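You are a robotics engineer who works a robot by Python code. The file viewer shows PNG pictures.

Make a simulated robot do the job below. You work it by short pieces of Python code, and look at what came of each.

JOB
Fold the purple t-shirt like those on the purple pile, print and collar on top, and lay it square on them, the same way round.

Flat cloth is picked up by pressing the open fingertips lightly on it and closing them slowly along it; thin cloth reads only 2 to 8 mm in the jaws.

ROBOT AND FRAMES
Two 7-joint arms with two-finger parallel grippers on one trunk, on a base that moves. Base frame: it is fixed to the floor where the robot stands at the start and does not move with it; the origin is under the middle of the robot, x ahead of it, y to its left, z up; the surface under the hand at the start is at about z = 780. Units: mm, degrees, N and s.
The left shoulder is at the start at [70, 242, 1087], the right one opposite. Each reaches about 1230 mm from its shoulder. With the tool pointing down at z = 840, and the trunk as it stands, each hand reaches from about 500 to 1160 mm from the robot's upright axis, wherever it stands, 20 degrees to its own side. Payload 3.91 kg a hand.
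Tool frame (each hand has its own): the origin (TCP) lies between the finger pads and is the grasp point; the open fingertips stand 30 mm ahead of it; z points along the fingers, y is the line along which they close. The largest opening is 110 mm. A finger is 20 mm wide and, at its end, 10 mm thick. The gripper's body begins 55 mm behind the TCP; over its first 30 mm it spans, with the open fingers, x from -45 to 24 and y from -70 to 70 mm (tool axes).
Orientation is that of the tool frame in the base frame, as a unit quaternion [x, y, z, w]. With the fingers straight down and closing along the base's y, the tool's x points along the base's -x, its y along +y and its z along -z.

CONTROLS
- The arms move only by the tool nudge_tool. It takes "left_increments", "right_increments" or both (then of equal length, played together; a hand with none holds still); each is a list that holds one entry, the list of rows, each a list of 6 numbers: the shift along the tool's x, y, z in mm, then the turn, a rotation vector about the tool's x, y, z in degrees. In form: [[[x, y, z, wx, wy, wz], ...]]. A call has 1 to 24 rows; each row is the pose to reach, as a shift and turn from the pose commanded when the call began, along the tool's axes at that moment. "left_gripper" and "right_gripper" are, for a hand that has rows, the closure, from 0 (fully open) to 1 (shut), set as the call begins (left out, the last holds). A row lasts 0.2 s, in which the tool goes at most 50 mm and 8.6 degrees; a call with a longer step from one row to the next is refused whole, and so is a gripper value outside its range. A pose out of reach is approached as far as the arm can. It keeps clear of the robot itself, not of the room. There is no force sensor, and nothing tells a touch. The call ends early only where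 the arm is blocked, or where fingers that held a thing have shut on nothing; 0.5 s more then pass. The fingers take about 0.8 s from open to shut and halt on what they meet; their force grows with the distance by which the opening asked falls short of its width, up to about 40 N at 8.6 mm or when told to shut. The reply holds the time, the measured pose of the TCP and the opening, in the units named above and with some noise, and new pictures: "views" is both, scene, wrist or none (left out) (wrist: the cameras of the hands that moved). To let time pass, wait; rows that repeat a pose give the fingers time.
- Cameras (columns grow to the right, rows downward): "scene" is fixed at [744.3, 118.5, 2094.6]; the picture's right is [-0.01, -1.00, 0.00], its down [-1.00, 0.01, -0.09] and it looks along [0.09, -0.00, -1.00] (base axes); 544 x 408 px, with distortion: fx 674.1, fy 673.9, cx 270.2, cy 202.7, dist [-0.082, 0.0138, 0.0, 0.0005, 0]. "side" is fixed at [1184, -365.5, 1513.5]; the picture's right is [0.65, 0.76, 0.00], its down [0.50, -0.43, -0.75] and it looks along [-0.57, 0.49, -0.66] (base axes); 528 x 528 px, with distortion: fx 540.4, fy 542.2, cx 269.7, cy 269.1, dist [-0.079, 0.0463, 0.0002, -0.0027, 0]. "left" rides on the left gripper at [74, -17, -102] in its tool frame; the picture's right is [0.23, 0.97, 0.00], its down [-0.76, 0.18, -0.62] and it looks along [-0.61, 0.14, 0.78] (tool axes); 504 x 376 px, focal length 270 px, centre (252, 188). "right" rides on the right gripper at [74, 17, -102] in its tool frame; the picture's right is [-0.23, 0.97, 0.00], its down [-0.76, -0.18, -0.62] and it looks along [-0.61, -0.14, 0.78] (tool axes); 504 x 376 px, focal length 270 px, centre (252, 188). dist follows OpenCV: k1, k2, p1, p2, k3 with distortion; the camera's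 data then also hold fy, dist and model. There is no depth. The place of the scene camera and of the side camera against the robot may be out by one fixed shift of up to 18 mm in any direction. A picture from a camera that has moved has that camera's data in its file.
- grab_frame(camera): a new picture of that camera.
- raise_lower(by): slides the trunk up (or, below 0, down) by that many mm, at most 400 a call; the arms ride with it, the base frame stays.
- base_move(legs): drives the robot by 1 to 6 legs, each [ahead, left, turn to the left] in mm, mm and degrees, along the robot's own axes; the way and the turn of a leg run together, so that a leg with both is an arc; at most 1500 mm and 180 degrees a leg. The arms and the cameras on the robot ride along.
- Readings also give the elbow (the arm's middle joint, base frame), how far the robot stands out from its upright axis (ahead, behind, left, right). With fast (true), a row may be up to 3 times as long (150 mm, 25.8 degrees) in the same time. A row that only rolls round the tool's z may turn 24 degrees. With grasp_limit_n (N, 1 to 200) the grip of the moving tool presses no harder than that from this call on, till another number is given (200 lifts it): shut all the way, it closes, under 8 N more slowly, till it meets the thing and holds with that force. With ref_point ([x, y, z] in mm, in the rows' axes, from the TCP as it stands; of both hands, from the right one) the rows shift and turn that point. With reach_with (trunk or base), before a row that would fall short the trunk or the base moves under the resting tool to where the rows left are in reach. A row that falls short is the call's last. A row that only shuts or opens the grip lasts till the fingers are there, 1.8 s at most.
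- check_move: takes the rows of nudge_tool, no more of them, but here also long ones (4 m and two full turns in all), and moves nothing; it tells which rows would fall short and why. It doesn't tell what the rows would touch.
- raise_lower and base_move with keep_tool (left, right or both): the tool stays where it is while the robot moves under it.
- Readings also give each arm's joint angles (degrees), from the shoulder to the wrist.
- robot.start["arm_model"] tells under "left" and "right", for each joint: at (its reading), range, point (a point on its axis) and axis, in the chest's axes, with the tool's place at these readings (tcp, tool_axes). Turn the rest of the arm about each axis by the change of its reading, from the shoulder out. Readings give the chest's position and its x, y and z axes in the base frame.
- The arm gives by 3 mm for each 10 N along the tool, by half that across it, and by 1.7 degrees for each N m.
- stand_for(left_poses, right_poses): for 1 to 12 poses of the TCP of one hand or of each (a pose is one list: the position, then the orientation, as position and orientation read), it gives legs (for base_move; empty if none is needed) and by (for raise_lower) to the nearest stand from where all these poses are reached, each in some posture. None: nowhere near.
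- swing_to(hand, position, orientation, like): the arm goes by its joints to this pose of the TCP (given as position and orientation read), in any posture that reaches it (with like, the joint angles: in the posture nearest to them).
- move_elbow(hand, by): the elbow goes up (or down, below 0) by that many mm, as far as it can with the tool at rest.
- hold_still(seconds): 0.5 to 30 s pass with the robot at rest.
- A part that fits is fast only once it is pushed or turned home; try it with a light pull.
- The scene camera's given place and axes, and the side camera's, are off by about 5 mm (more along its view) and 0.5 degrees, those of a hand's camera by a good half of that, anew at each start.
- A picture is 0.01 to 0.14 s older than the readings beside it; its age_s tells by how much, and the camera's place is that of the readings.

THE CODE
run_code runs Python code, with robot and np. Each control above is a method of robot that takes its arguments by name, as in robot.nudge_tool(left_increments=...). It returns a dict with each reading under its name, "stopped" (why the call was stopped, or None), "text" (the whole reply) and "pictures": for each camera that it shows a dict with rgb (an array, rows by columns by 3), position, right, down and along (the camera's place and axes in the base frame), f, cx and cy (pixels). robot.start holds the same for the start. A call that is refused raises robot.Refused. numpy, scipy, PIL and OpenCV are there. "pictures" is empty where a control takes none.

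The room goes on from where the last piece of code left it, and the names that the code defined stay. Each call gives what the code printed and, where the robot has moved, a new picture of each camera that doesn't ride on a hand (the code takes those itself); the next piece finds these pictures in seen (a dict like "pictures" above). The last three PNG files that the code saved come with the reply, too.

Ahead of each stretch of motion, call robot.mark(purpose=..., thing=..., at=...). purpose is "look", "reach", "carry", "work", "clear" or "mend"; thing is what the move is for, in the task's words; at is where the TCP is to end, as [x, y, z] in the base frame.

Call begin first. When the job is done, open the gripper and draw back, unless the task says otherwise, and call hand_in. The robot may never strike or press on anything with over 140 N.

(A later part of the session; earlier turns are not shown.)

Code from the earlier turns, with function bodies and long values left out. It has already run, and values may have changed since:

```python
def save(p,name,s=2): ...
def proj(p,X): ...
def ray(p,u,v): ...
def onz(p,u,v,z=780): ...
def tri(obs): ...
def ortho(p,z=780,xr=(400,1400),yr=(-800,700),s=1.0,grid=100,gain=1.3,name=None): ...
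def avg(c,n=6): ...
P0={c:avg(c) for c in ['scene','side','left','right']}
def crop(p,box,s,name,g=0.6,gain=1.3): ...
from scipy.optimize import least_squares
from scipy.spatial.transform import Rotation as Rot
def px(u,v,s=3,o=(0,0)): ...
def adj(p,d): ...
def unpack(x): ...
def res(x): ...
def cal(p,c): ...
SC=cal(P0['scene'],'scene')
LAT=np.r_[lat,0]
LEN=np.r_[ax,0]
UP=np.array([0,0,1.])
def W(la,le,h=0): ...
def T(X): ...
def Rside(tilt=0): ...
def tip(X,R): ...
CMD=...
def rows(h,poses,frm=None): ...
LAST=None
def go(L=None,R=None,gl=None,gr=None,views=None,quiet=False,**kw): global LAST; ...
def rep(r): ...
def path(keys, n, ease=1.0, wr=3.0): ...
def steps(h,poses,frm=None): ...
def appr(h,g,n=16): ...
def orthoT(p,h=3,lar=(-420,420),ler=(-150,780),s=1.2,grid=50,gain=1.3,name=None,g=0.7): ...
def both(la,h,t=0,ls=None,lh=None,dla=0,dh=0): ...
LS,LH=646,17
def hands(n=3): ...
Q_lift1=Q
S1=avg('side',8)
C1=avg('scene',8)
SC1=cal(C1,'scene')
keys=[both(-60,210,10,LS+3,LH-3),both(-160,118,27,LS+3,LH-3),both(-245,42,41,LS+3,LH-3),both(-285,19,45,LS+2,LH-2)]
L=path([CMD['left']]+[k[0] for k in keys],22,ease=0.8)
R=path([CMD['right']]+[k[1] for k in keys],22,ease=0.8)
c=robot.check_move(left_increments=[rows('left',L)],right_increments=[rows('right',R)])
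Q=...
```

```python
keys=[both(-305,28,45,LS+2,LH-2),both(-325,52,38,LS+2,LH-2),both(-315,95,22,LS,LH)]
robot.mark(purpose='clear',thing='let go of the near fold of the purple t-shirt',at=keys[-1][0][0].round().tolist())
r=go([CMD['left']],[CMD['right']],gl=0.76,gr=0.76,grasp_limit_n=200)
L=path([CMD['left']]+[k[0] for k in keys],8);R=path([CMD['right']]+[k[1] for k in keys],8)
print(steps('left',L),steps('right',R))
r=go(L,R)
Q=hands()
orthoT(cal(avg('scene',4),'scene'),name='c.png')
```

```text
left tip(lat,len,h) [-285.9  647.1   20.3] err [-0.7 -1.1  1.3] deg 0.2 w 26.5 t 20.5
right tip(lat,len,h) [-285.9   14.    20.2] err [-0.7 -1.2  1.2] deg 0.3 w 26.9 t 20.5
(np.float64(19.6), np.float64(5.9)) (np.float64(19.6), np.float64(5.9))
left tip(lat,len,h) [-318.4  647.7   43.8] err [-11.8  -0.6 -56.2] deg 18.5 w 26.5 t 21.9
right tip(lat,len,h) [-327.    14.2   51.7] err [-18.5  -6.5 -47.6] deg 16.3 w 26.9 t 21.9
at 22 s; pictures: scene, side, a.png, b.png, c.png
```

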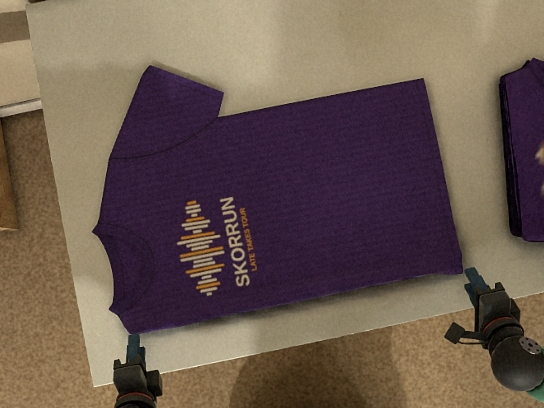

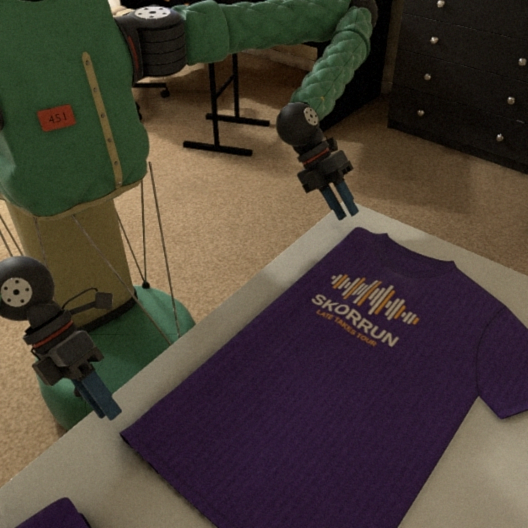

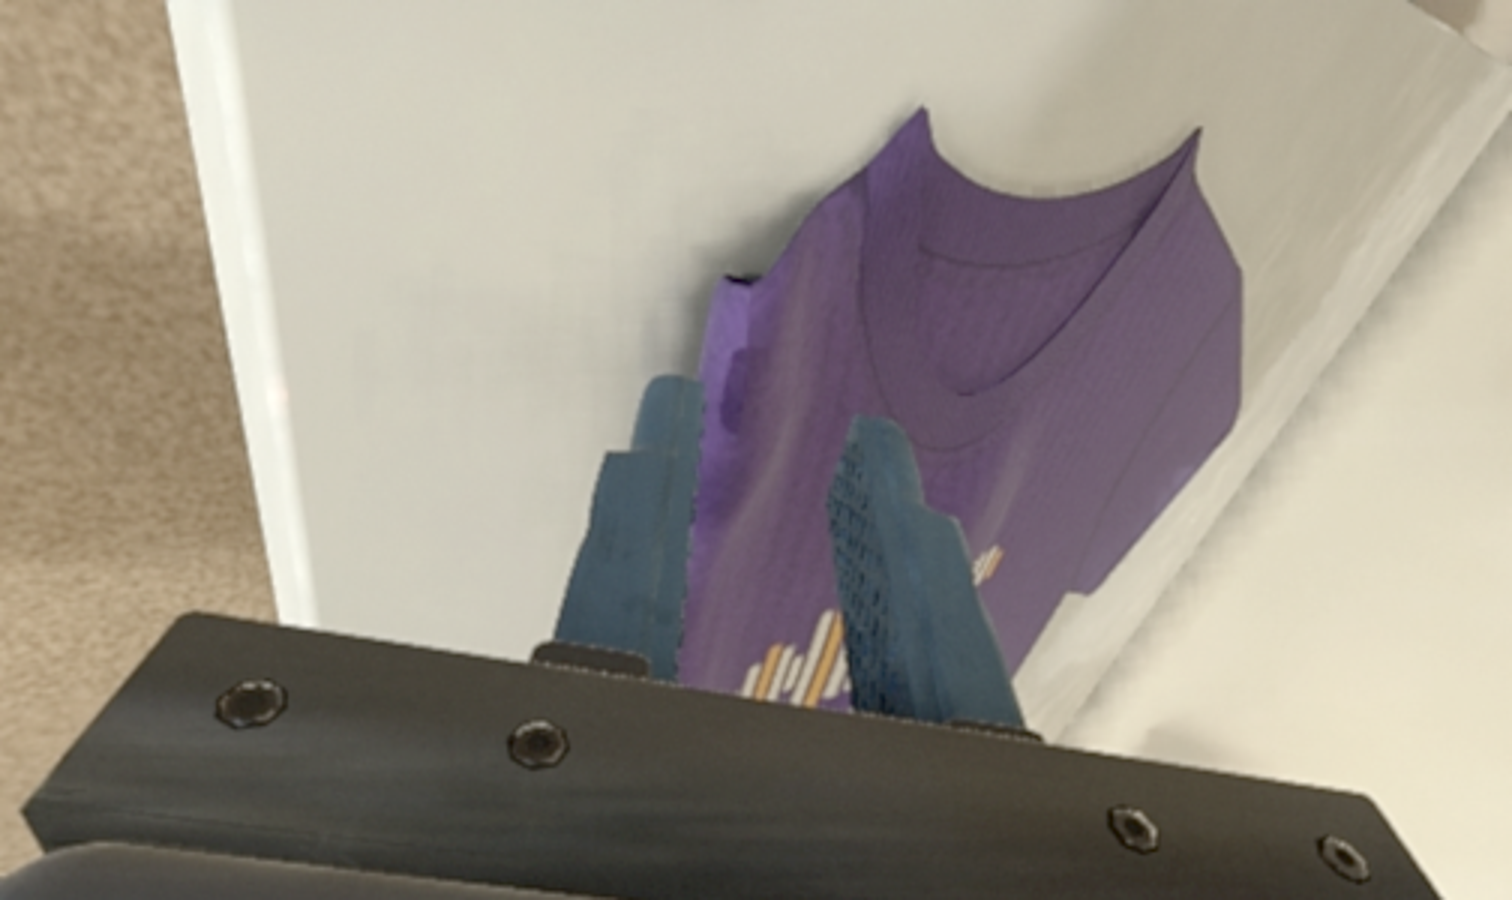

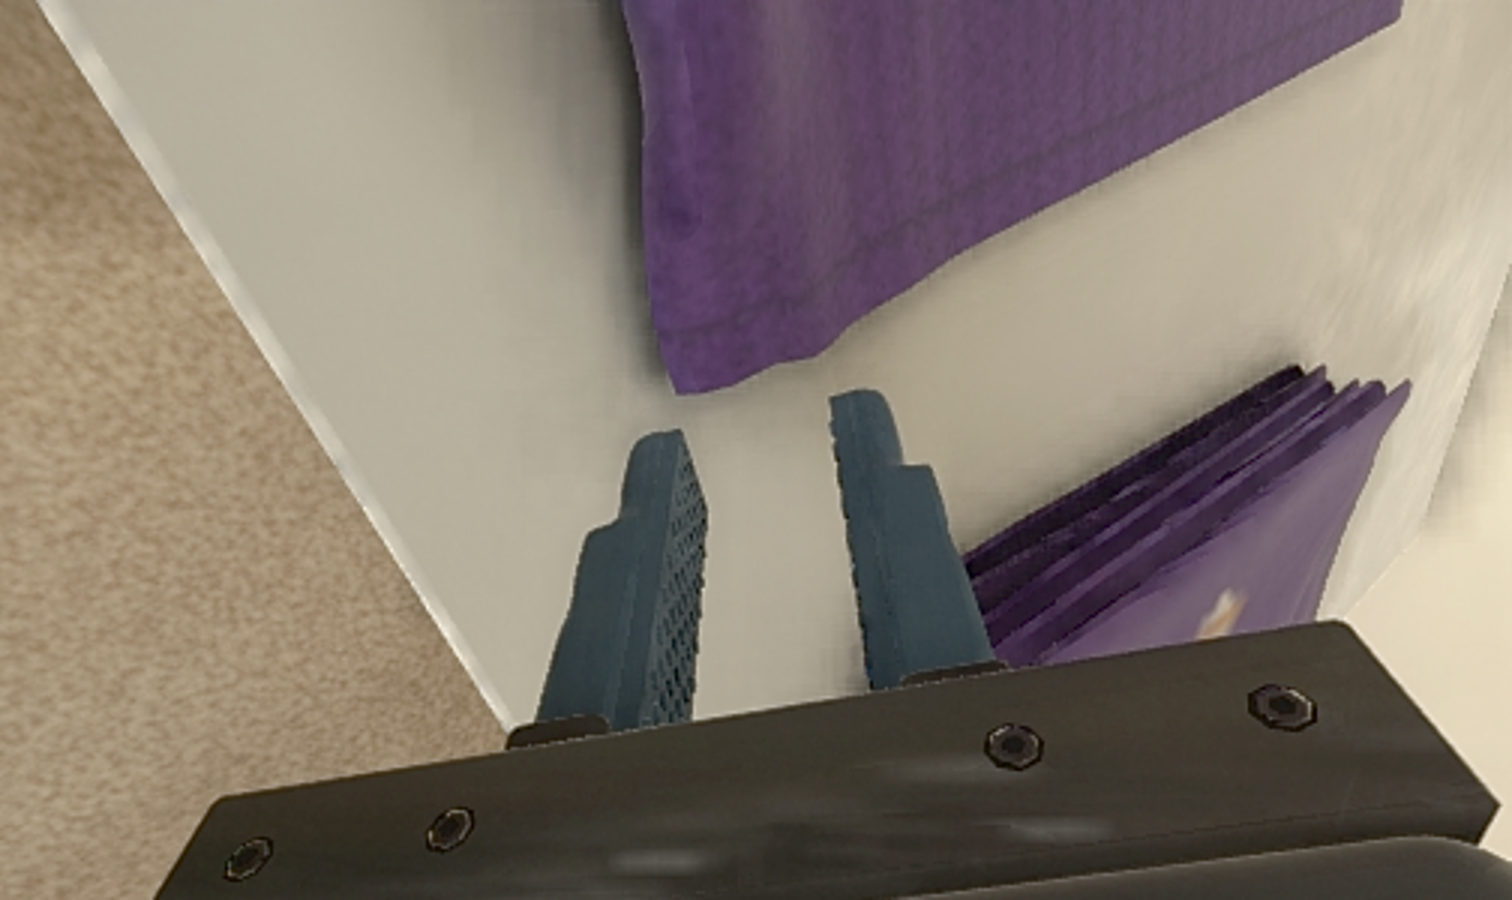

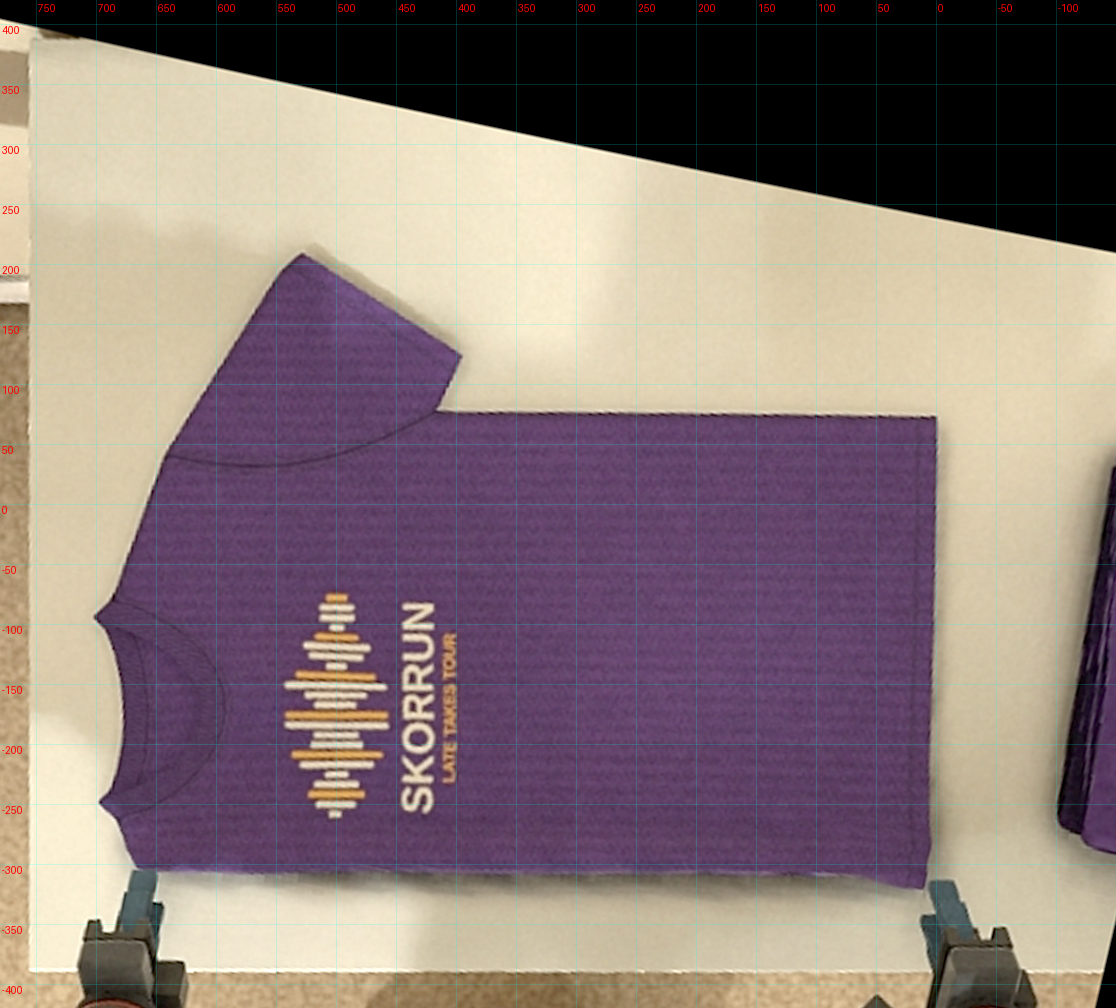

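```python
print(LAST['text'])
def sync(r=None,hs=('left','right')):
    r=r or LAST
    for h in hs: CMD[h]=(np.array(r[h+'_position'],float)-np.array([-0.7,-0.8,1.5]),Rot.from_quat(r[h+'_orientation']))
sync()
def pl(p): return [*np.round(p[0],1).tolist(),*np.round(p[1].as_quat(),4).tolist()]
seq2=[both(-32,1,0),both(-260,255,0),both(-140,120,-27),both(-25,19,-45),both(15,52,-38)]
print(robot.stand_for(left_poses=[pl(s[0]) for s in seq2],right_poses=[pl(s[1]) for s in seq2])['text'])
def Rpile(t,yaw=2.5):  # jaws close along the pile's length; fingers lean to +x by t
    a=np.radians(yaw);e=np.array([np.cos(a),np.sin(a),0]);n=np.array([-np.sin(a),np.cos(a),0])
    return Rot.from_rotvec(np.radians(t)*np.cross(-UP,e))*Rot.from_matrix(np.stack([n,e,-UP],1))
Lp=[tip([1110,-365,1200],Rpile(0)),tip([790,-378,870],Rpile(45))];Rp=[tip([1120,-600,1200],Rpile(0)),tip([800,-615,870],Rpile(45))]
print(robot.stand_for(left_poses=[pl(s) for s in Lp],right_poses=[pl(s) for s in Rp])['text'])
print(robot.stand_for(left_poses=[pl(s[0]) for s in seq2]+[pl(s) for s in Lp],right_poses=[pl(s[1]) for s in seq2]+[pl(s) for s in Rp])['text'])
```

```text
clock: 21.9
left_position: [564.0, 362.3, 846.6]
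left_orientation: [0.597, 0.723, 0.267, 0.22]
left_width: 26.5
left_joint angles: [87.8, 80.4, -102.7, 144.5, 36.4, -74.5, -5.2]
left_elbow: [196.0, 770.0, 1075.0]
left hand out of reach, approached as far as the arm can: row 4 (row 4: joint 4 at its end (1 is at the shoulder); short by 11.0 mm and 2.0 degrees)
right_position: [676.9, -261.1, 855.2]
right_orientation: [0.599, 0.73, 0.253, 0.209]
right_width: 26.9
right_joint angles: [87.7, 66.2, -97.9, 131.9, -132.4, 63.4, -24.5]
right_elbow: [321.0, -722.0, 1072.0]
left joints allow a turn about the tool's z of: [170.0, -180.0]
right joints allow a turn about the tool's z of: [210.0, -170.0]
trunk travel left (down, up): [-532.0, 408.0]
robot x, y, heading: [2.8, -0.1, 0.2]
stands out: [720.0, 270.0, 850.0, 800.0]
chest position: [6.9, 0.6, 1086.9]
chest axes: [[1.0, -0.0001, -0.0063], [0.0001, 1.0, -0.0006], [0.0063, 0.0006, 1.0]]
legs: [[300.0, -150.0, 0.0]]
by: 0.0
legs: [[375.0, -150.0, 0.0]]
by: 200.0
legs: [[375.0, -225.0, 0.0]]
by: 300.0
at 22 s; pictures: scene, side
```

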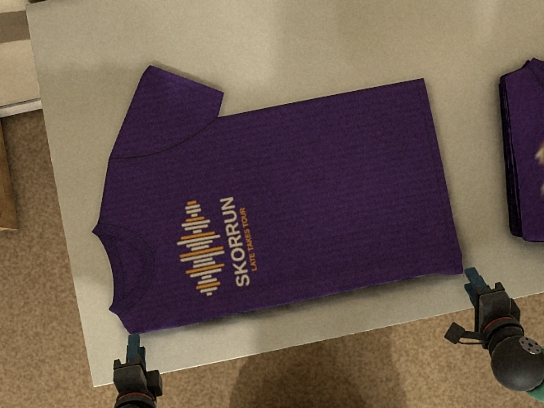

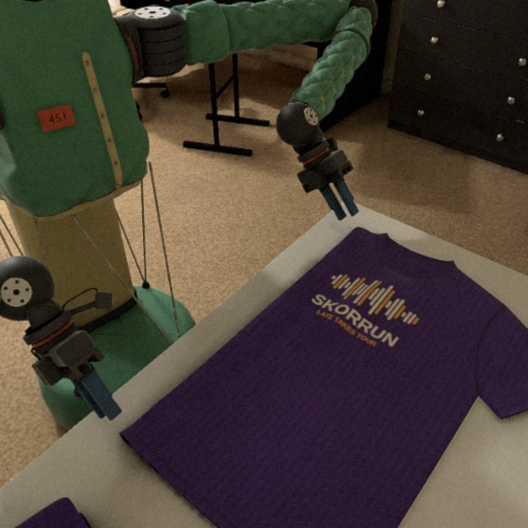

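```python
AM=robot.start['arm_model']
def fk(h,q):
    m=AM[h];R=np.eye(3);t=np.zeros(3);el=None
    for i in range(7):
        if i==3: el=R@np.array(m['point'][3])+t
        a=np.array(m['axis'][i]);a=a/np.linalg.norm(a);p=np.array(m['point'][i])
        Ri=Rot.from_rotvec(a*np.radians(q[i]-m['at'][i])).as_matrix()
        t=t+R@(p-Ri@p);R=R@Ri
    return R@np.array(m['tcp'])+t,R@np.array(m['tool_axes']).T,el
for h in('left','right'):
    p,R,el=fk(h,LAST[h+'_joint angles']);A=np.array(LAST['chest axes']).T
    print(A@p+LAST['chest position'],LAST[h+'_position'])
def ik(h,pose,stand,q0):
    x,y,hd,dz=stand; A=Rot.from_euler('zy',[0,0.5],degrees=True).as_matrix(); A=Rot.from_euler('z',hd,degrees=True).as_matrix()@A
    c=np.array([x,y,1086+dz])+A@[7,0,0]
    pt=A.T@(pose[0]-c);Rt=A.T@pose[1].as_matrix();rg=np.array(AM[h]['range'])
    def f(q):
        p,R,el=fk(h,q);return np.r_[p-pt,np.degrees(Rot.from_matrix(R@Rt.T).as_rotvec())*4,0.02*(q-q0),0.1*(q[2]+97)]
    s=least_squares(f,np.clip(q0,rg[:,0]+1.1,rg[:,1]-1.1),bounds=(rg[:,0]+1,rg[:,1]-1),max_nfev=30)
    return s.x,np.linalg.norm(s.fun[:6]),A@fk(h,s.x)[2]+c
def Rmid(yaw_off=0): return Rot.from_matrix(np.stack([-LAT,LEN,-UP],1))
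seqL=[s[0] for s in seq2]+[tip(W(-280,350,1),Rmid()),tip(W(-280,350,400),Rmid())]+Lp
seqR=[s[1] for s in seq2]+[tip(W(-40,350,1),Rmid()),tip(W(-40,350,400),Rmid())]+Rp
def ev(stand,sl=seqL,sr=seqR):
    print('stand',stand)
    for h,sq in(('left',sl),('right',sr)):
        q=np.array(LAST[h+'_joint angles'],float);out=[]
        for p in sq:
            q,e,el=ik(h,p,stand,q);out.append(f"[{q[3]:.0f} {abs(q[5]):.0f} {q[6]:.0f}{' E%.0f'%e if e>3 else ''}]")
        print(' ',h,' '.join(out))
for st in[(3,0,0,0),(3,0,0,200),(150,-170,0,150),(190,-200,0,200),(220,-220,0,200),(200,-250,10,200)]: ev(st)
```

```text
[556.95296154 361.31151695 852.52313877] [564.0, 362.3, 846.6]
[ 669.75398139 -261.58117913  861.66250882] [676.9, -261.1, 855.2]
stand (3, 0, 0, 0)
  left [85 82 -47] [117 99 -29] [87 107 -44] [47 114 -68] [42 114 -69] [113 83 86] [104 97 79] [14 79 -50 E160] [80 80 12]
  right [65 83 -64] [102 95 -47] [67 111 -61] [18 114 -92 E38] [9 114 -94 E45] [63 81 -134] [51 100 -141] [8 93 -107 E89] [3 97 -138 E278]
stand (3, 0, 0, 200)
  left [77 70 -49] [120 86 -29] [83 95 -48] [26 113 -77] [22 110 -79] [105 78 83] [113 89 85] [16 75 -49 E132] [73 82 6]
  right [55 73 -68] [105 85 -45] [63 101 -65] [8 108 -93 E66] [8 103 -93 E69] [53 75 -138] [63 91 -135] [8 88 -107 E57] [99 27 -45]
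stand (150, -170, 0, 150)
  left [93 69 -56] [128 93 -46] [98 99 -55] [61 111 -71] [60 108 -72] [129 78 82] [133 94 81] [37 96 -43] [111 100 16]
  right [83 77 -41] [122 86 -19] [88 97 -39] [42 114 -62] [39 111 -64] [66 79 -118] [70 90 -118] [60 98 -73] [129 46 -19]
stand (190, -200, 0, 200)
  left [93 65 -57] [130 87 -51] [99 95 -58] [62 107 -73] [62 105 -73] [130 74 81] [139 93 81] [56 92 -33] [114 102 15]
  right [85 76 -36] [126 85 -12] [91 94 -35] [46 110 -58] [45 107 -59] [66 78 -115] [74 88 -112] [72 95 -65] [131 49 -15]
stand (220, -220, 0, 200)
  left [95 64 -59] [131 87 -54] [101 95 -60] [66 107 -73] [66 104 -73] [133 73 81] [142 95 80] [65 91 -29] [119 105 16]
  right [88 76 -32] [128 85 -7] [95 93 -31] [53 108 -53] [52 105 -54] [68 79 -112] [76 87 -109] [78 94 -61] [135 54 -22]
stand (200, -250, 10, 200)
  left [85 67 -64] [123 87 -56] [91 98 -64] [50 111 -81] [49 108 -81] [126 76 72] [134 92 73] [52 91 -39] [115 99 10]
  right [91 75 -29] [130 85 -4] [97 91 -28] [57 106 -50] [56 103 -51] [69 77 -109] [77 88 -107] [83 96 -58] [137 51 -8 E21]
at 22 s; pictures: none, as the robot has not moved
```

```python
print(onz(Q_lift1['right'],*px(150,545),0),onz(Q_lift1['right'],*px(0,690),0))
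robot.mark(purpose='reach',thing='purple t-shirt: stand for the far fold line and the pile',at=[751,162,1047])
r=robot.raise_lower(by=200);print(r['stopped'],r['left_position'],r['right_position'])
r=robot.base_move(legs=[[187,-200,0]]);LAST=r;print(r['text'])
sync()
Q=hands();Q_pile=Q
ortho(Q['right'],z=836,xr=(700,1200),yr=(-750,-250),s=2,grid=50,name='c.png')
```

```text
[-108.37839662 -964.31772875    0.        ] [ -618.89055372 -1328.50567909     0.        ]
None [564.7, 362.5, 1045.3] [678.2, -260.5, 1054.4]
clock: 27.8
left_position: [749.3, 162.0, 1046.2]
left_orientation: [0.598, 0.723, 0.267, 0.22]
left_width: 26.5
left_joint angles: [89.9, 80.4, -104.9, 144.6, 36.4, -74.4, -4.9]
left_elbow: [380.0, 570.0, 1277.0]
right_position: [862.8, -461.6, 1054.7]
right_orientation: [0.599, 0.73, 0.253, 0.209]
right_width: 26.9
right_joint angles: [88.9, 66.2, -99.1, 131.9, -132.3, 63.1, -24.2]
right_elbow: [506.0, -922.0, 1276.0]
trunk travel left (down, up): [-732.0, 208.0]
robot x, y, heading: [189.8, -199.0, -0.2]
stands out: [720.0, 270.0, 850.0, 800.0]
chest position: [193.3, -199.6, 1286.0]
chest axes: [[1.0, -0.0007, -0.0071], [0.0007, 1.0, 0.0], [0.0071, 0.0, 1.0]]
at 28 s; pictures: scene, side, a.png, b.png, c.png
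```

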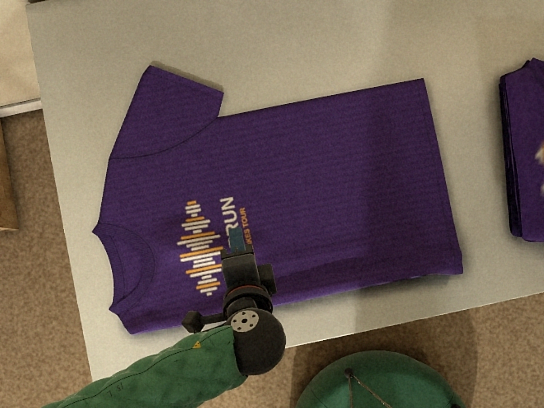

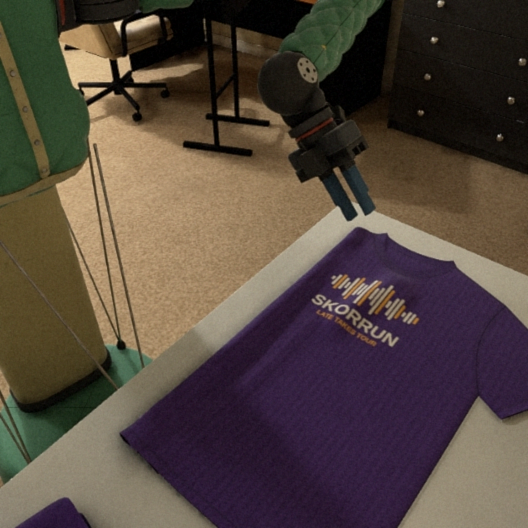

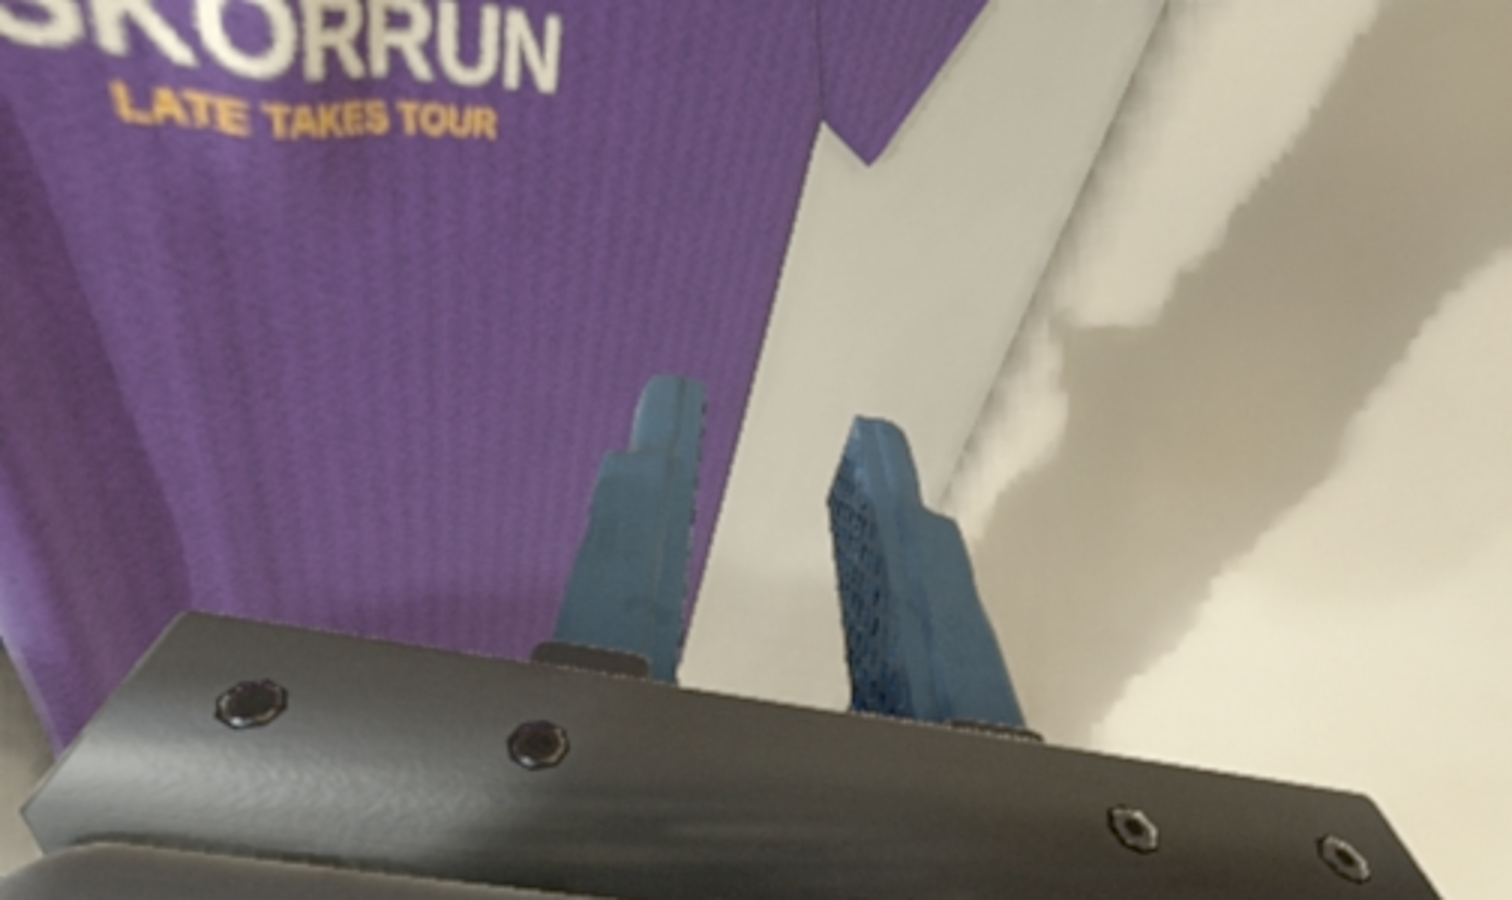

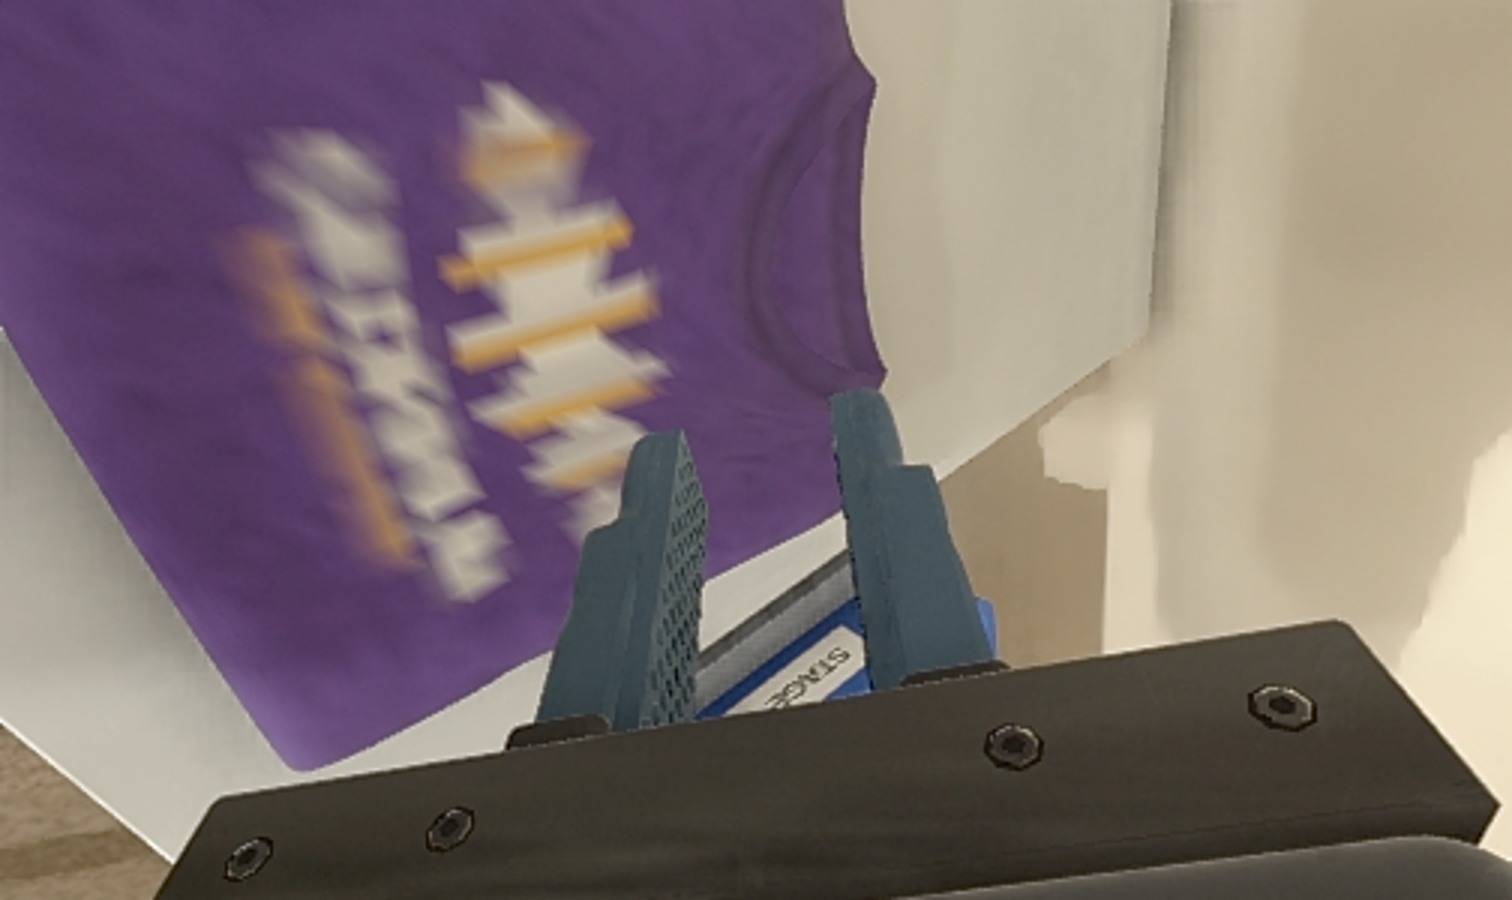

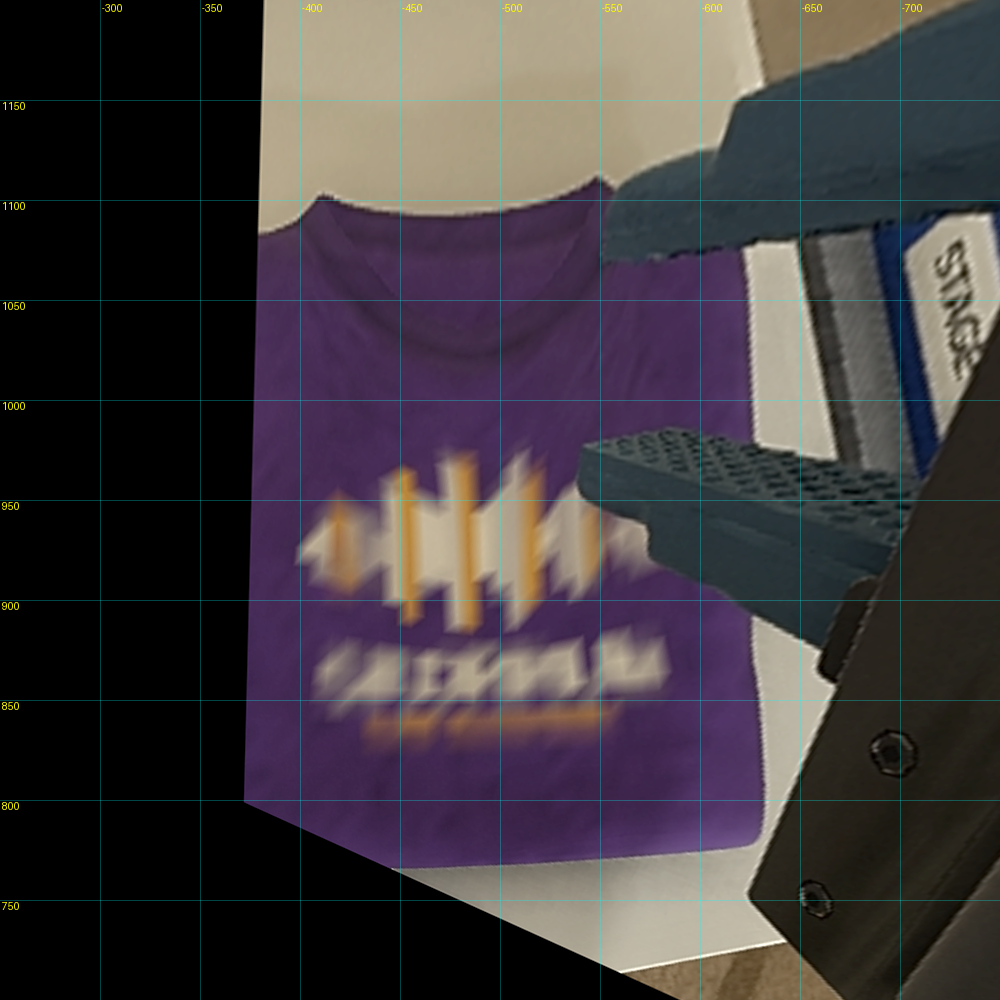

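```python
# how low did the sleeve hang in the first lift (hand at h=264)?
for hh in(20,40,60): print(hh,T(onz(SC1,*px(355,503,3,(50,0)),780+hh)).round(0))
print('far hem corner in first lift',T(onz(SC1,*px(1084,75,3,(50,0)),783)).round(0))
F2=-33
g=both(F2,20,0,dla=-2)
L=appr('left',g[0],14);R=appr('right',g[1],14);print(steps('left',L),steps('right',R))
c=robot.check_move(left_increments=[rows('left',L)],right_increments=[rows('right',R)]);print(c['text'])
if 'every row is in reach' in c['text']:
    robot.mark(purpose='reach',thing='purple t-shirt: far fold line at shoulder and hem',at=both(F2,0)[0][0].round().tolist())
    r=go(L,R,gl=0.53,gr=0.53)
    Q=hands()
```

```text
20 [ -4. 529.  20.]
40 [ -7. 527.  40.]
60 [-10. 524.  60.]
far hem corner in first lift [184.  -2.   3.]
(np.float64(38.0), np.float64(4.2)) (np.float64(39.1), np.float64(4.0))
every row is in reach
left tip(lat,len,h) [-34.  646.6  21.9] err [-1.2  0.4  1.9] deg 0.1 w 51.3 t 31.0
right tip(lat,len,h) [-36.   17.6  22.1] err [-1.1  0.3  2.1] deg 0.2 w 52.0 t 31.0
at 31 s; pictures: scene, side, a.png, b.png
```

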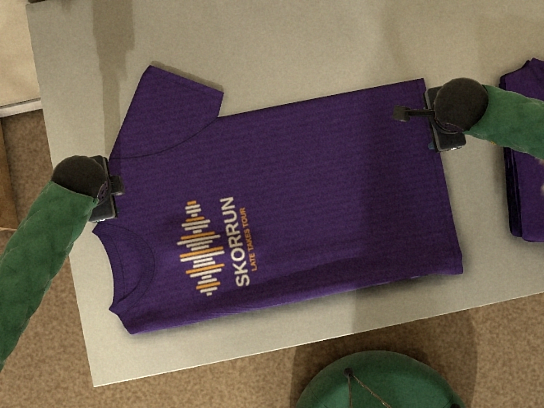

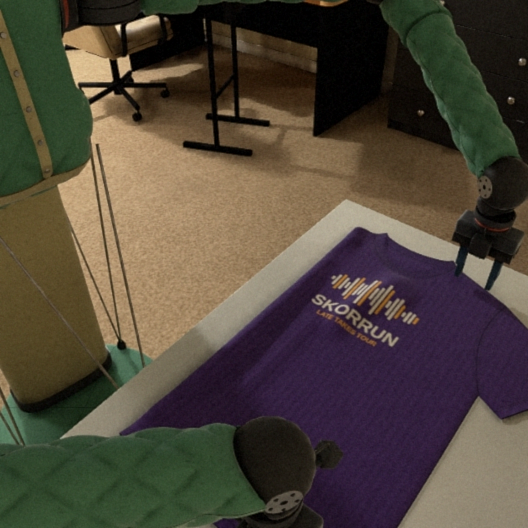

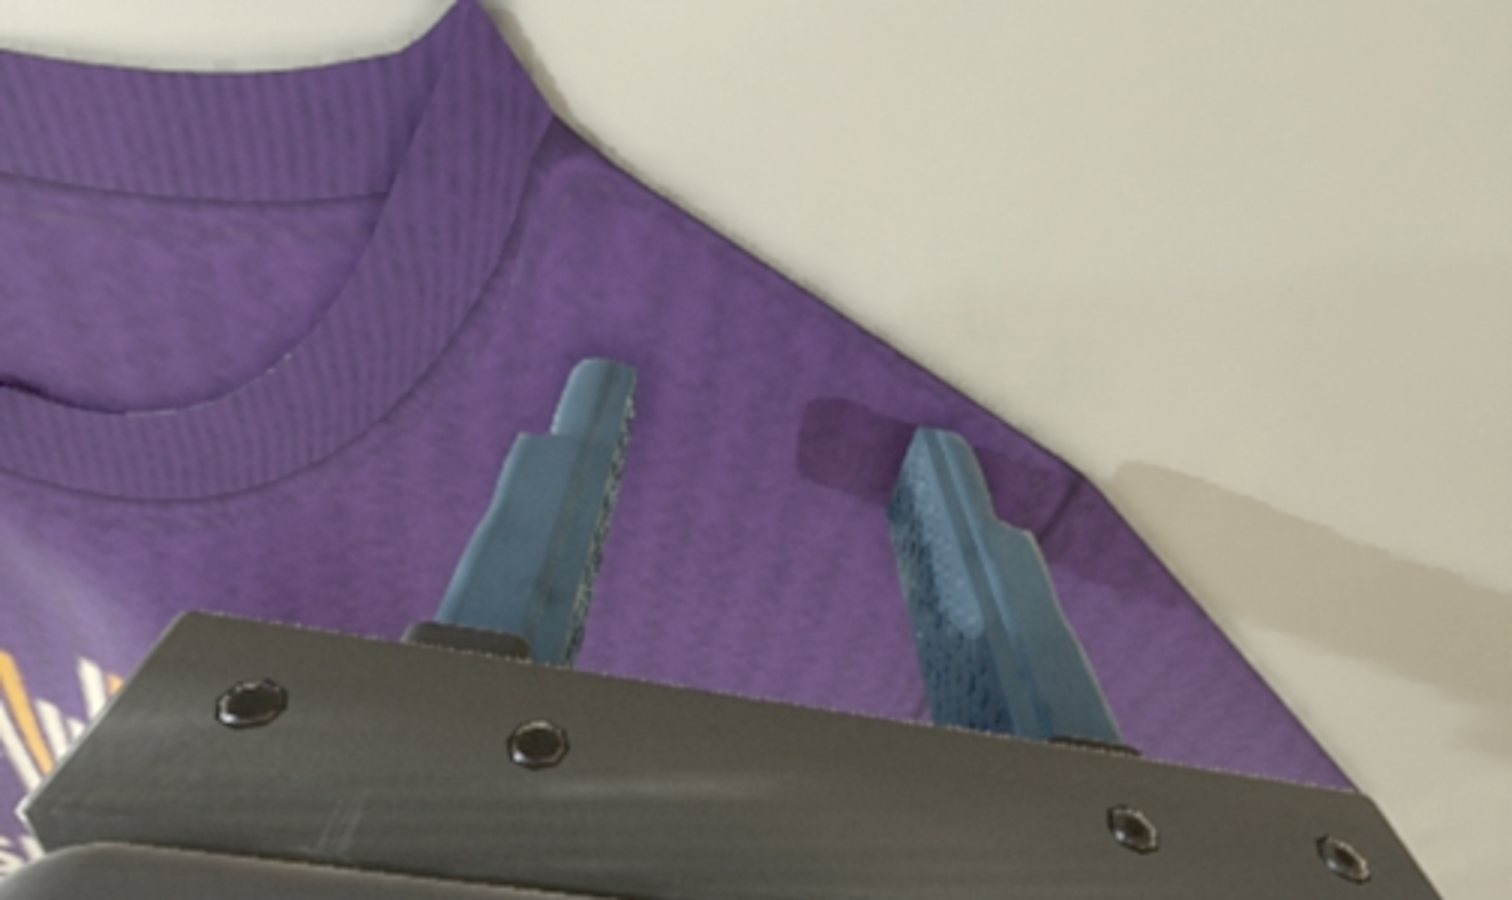

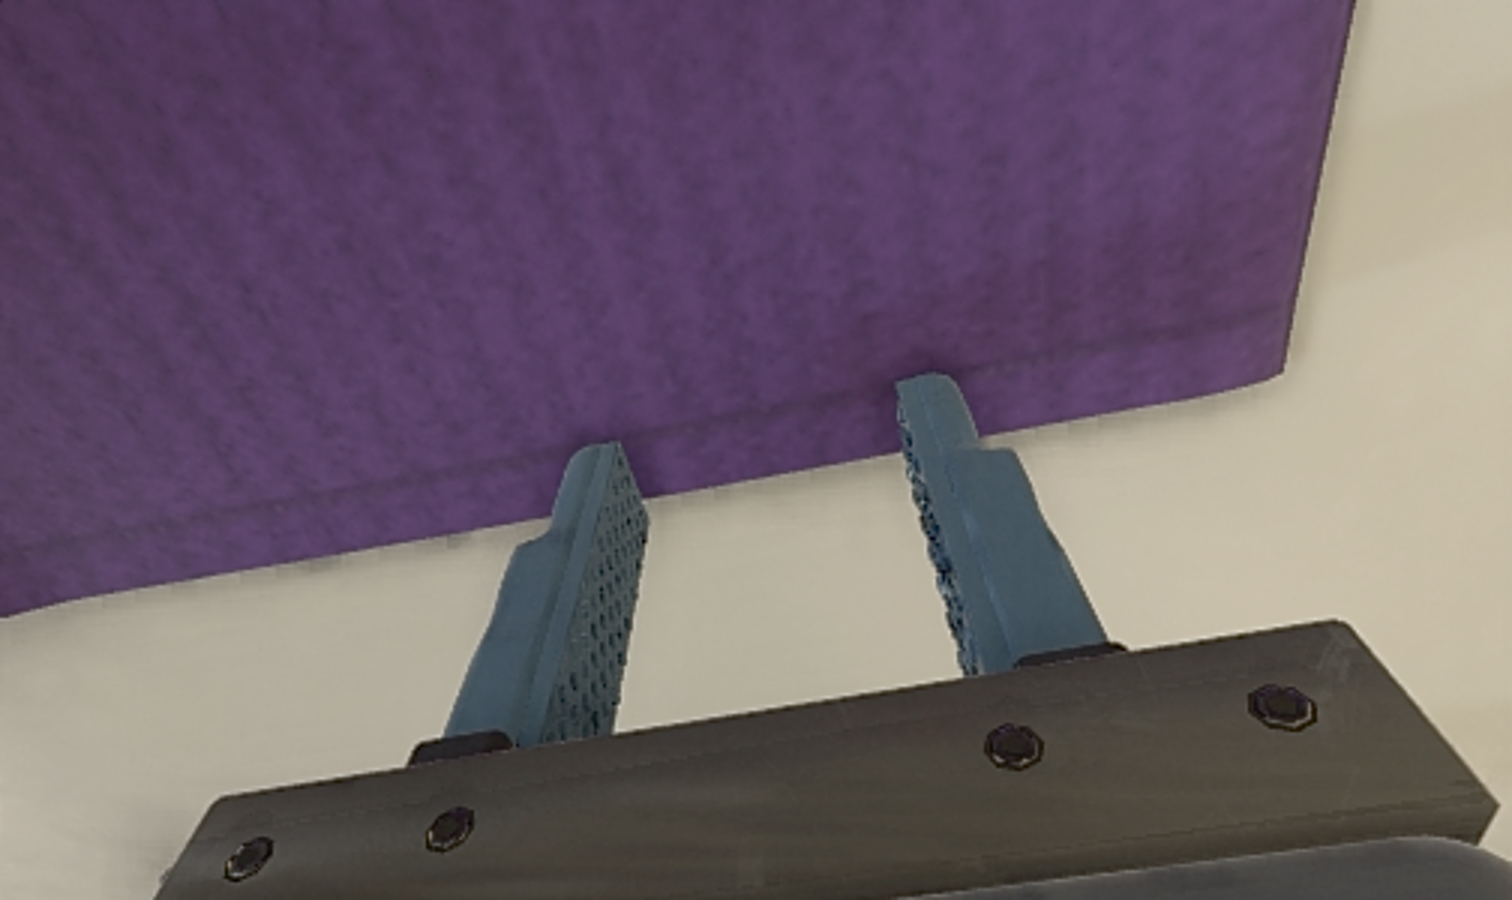

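```python
print(T(onz(Q['right'],*px(1284,373),783)),T(onz(Q['left'],*px(1085,476),783)),T(onz(Q['left'],*px(552,115),783)))
LS,LH=645,17
seq=[both(F2,h,dla=-2,dh=0.5) for h in(14,7,2,-1,-2)]
r=go([s[0] for s in seq],[s[1] for s in seq])
e=[r[h+'_position'][2]-CMD[h][0][2] for h in('left','right')]
if min(e)>3.0 and max(e)<6:
    robot.mark(purpose='work',thing='pinch the purple t-shirt on the far fold line',at=both(F2-24,-2)[0][0].round().tolist())
    seq=[both(F2-d,-2,dla=-2,dh=0.5) for d in [0.5]+list(np.linspace(2,24,12))]
    r=go([s[0] for s in seq],[s[1] for s in seq],gl=1,gr=1,grasp_limit_n=7)
    r=go([CMD['left']],[CMD['right']],gl=1,gr=1,grasp_limit_n=30)
Q=hands()
orthoT(cal(avg('scene',4),'scene'),name='c.png')
```

```text
[68.11026758 -2.98979157  3.        ] [ 40.19089213 642.21404065   3.        ] [-79.34059524 687.26203332   3.        ]
left tip(lat,len,h) [-34.4 645.3   2. ] err [-1.5  0.   4. ] deg 0.2 w 51.3 t 32.4
right tip(lat,len,h) [-35.9  17.4   2.7] err [-1.   0.1  4.2] deg 0.1 w 52.0 t 32.4
left tip(lat,len,h) [-57.5 645.7   2. ] err [-0.6  0.7  4. ] deg 0.2 w 5.4 t 38.7
right tip(lat,len,h) [-59.6  18.    2.9] err [-0.8  0.9  4.4] deg 0.2 w 4.4 t 38.7
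left tip(lat,len,h) [-57.9 645.6   2. ] err [-1.   0.6  4. ] deg 0.3 w 4.1 t 39.4
right tip(lat,len,h) [-59.2  18.1   2.7] err [-0.4  1.1  4.2] deg 0.2 w 3.4 t 39.4
at 39 s; pictures: scene, side, a.png, b.png, c.png
```

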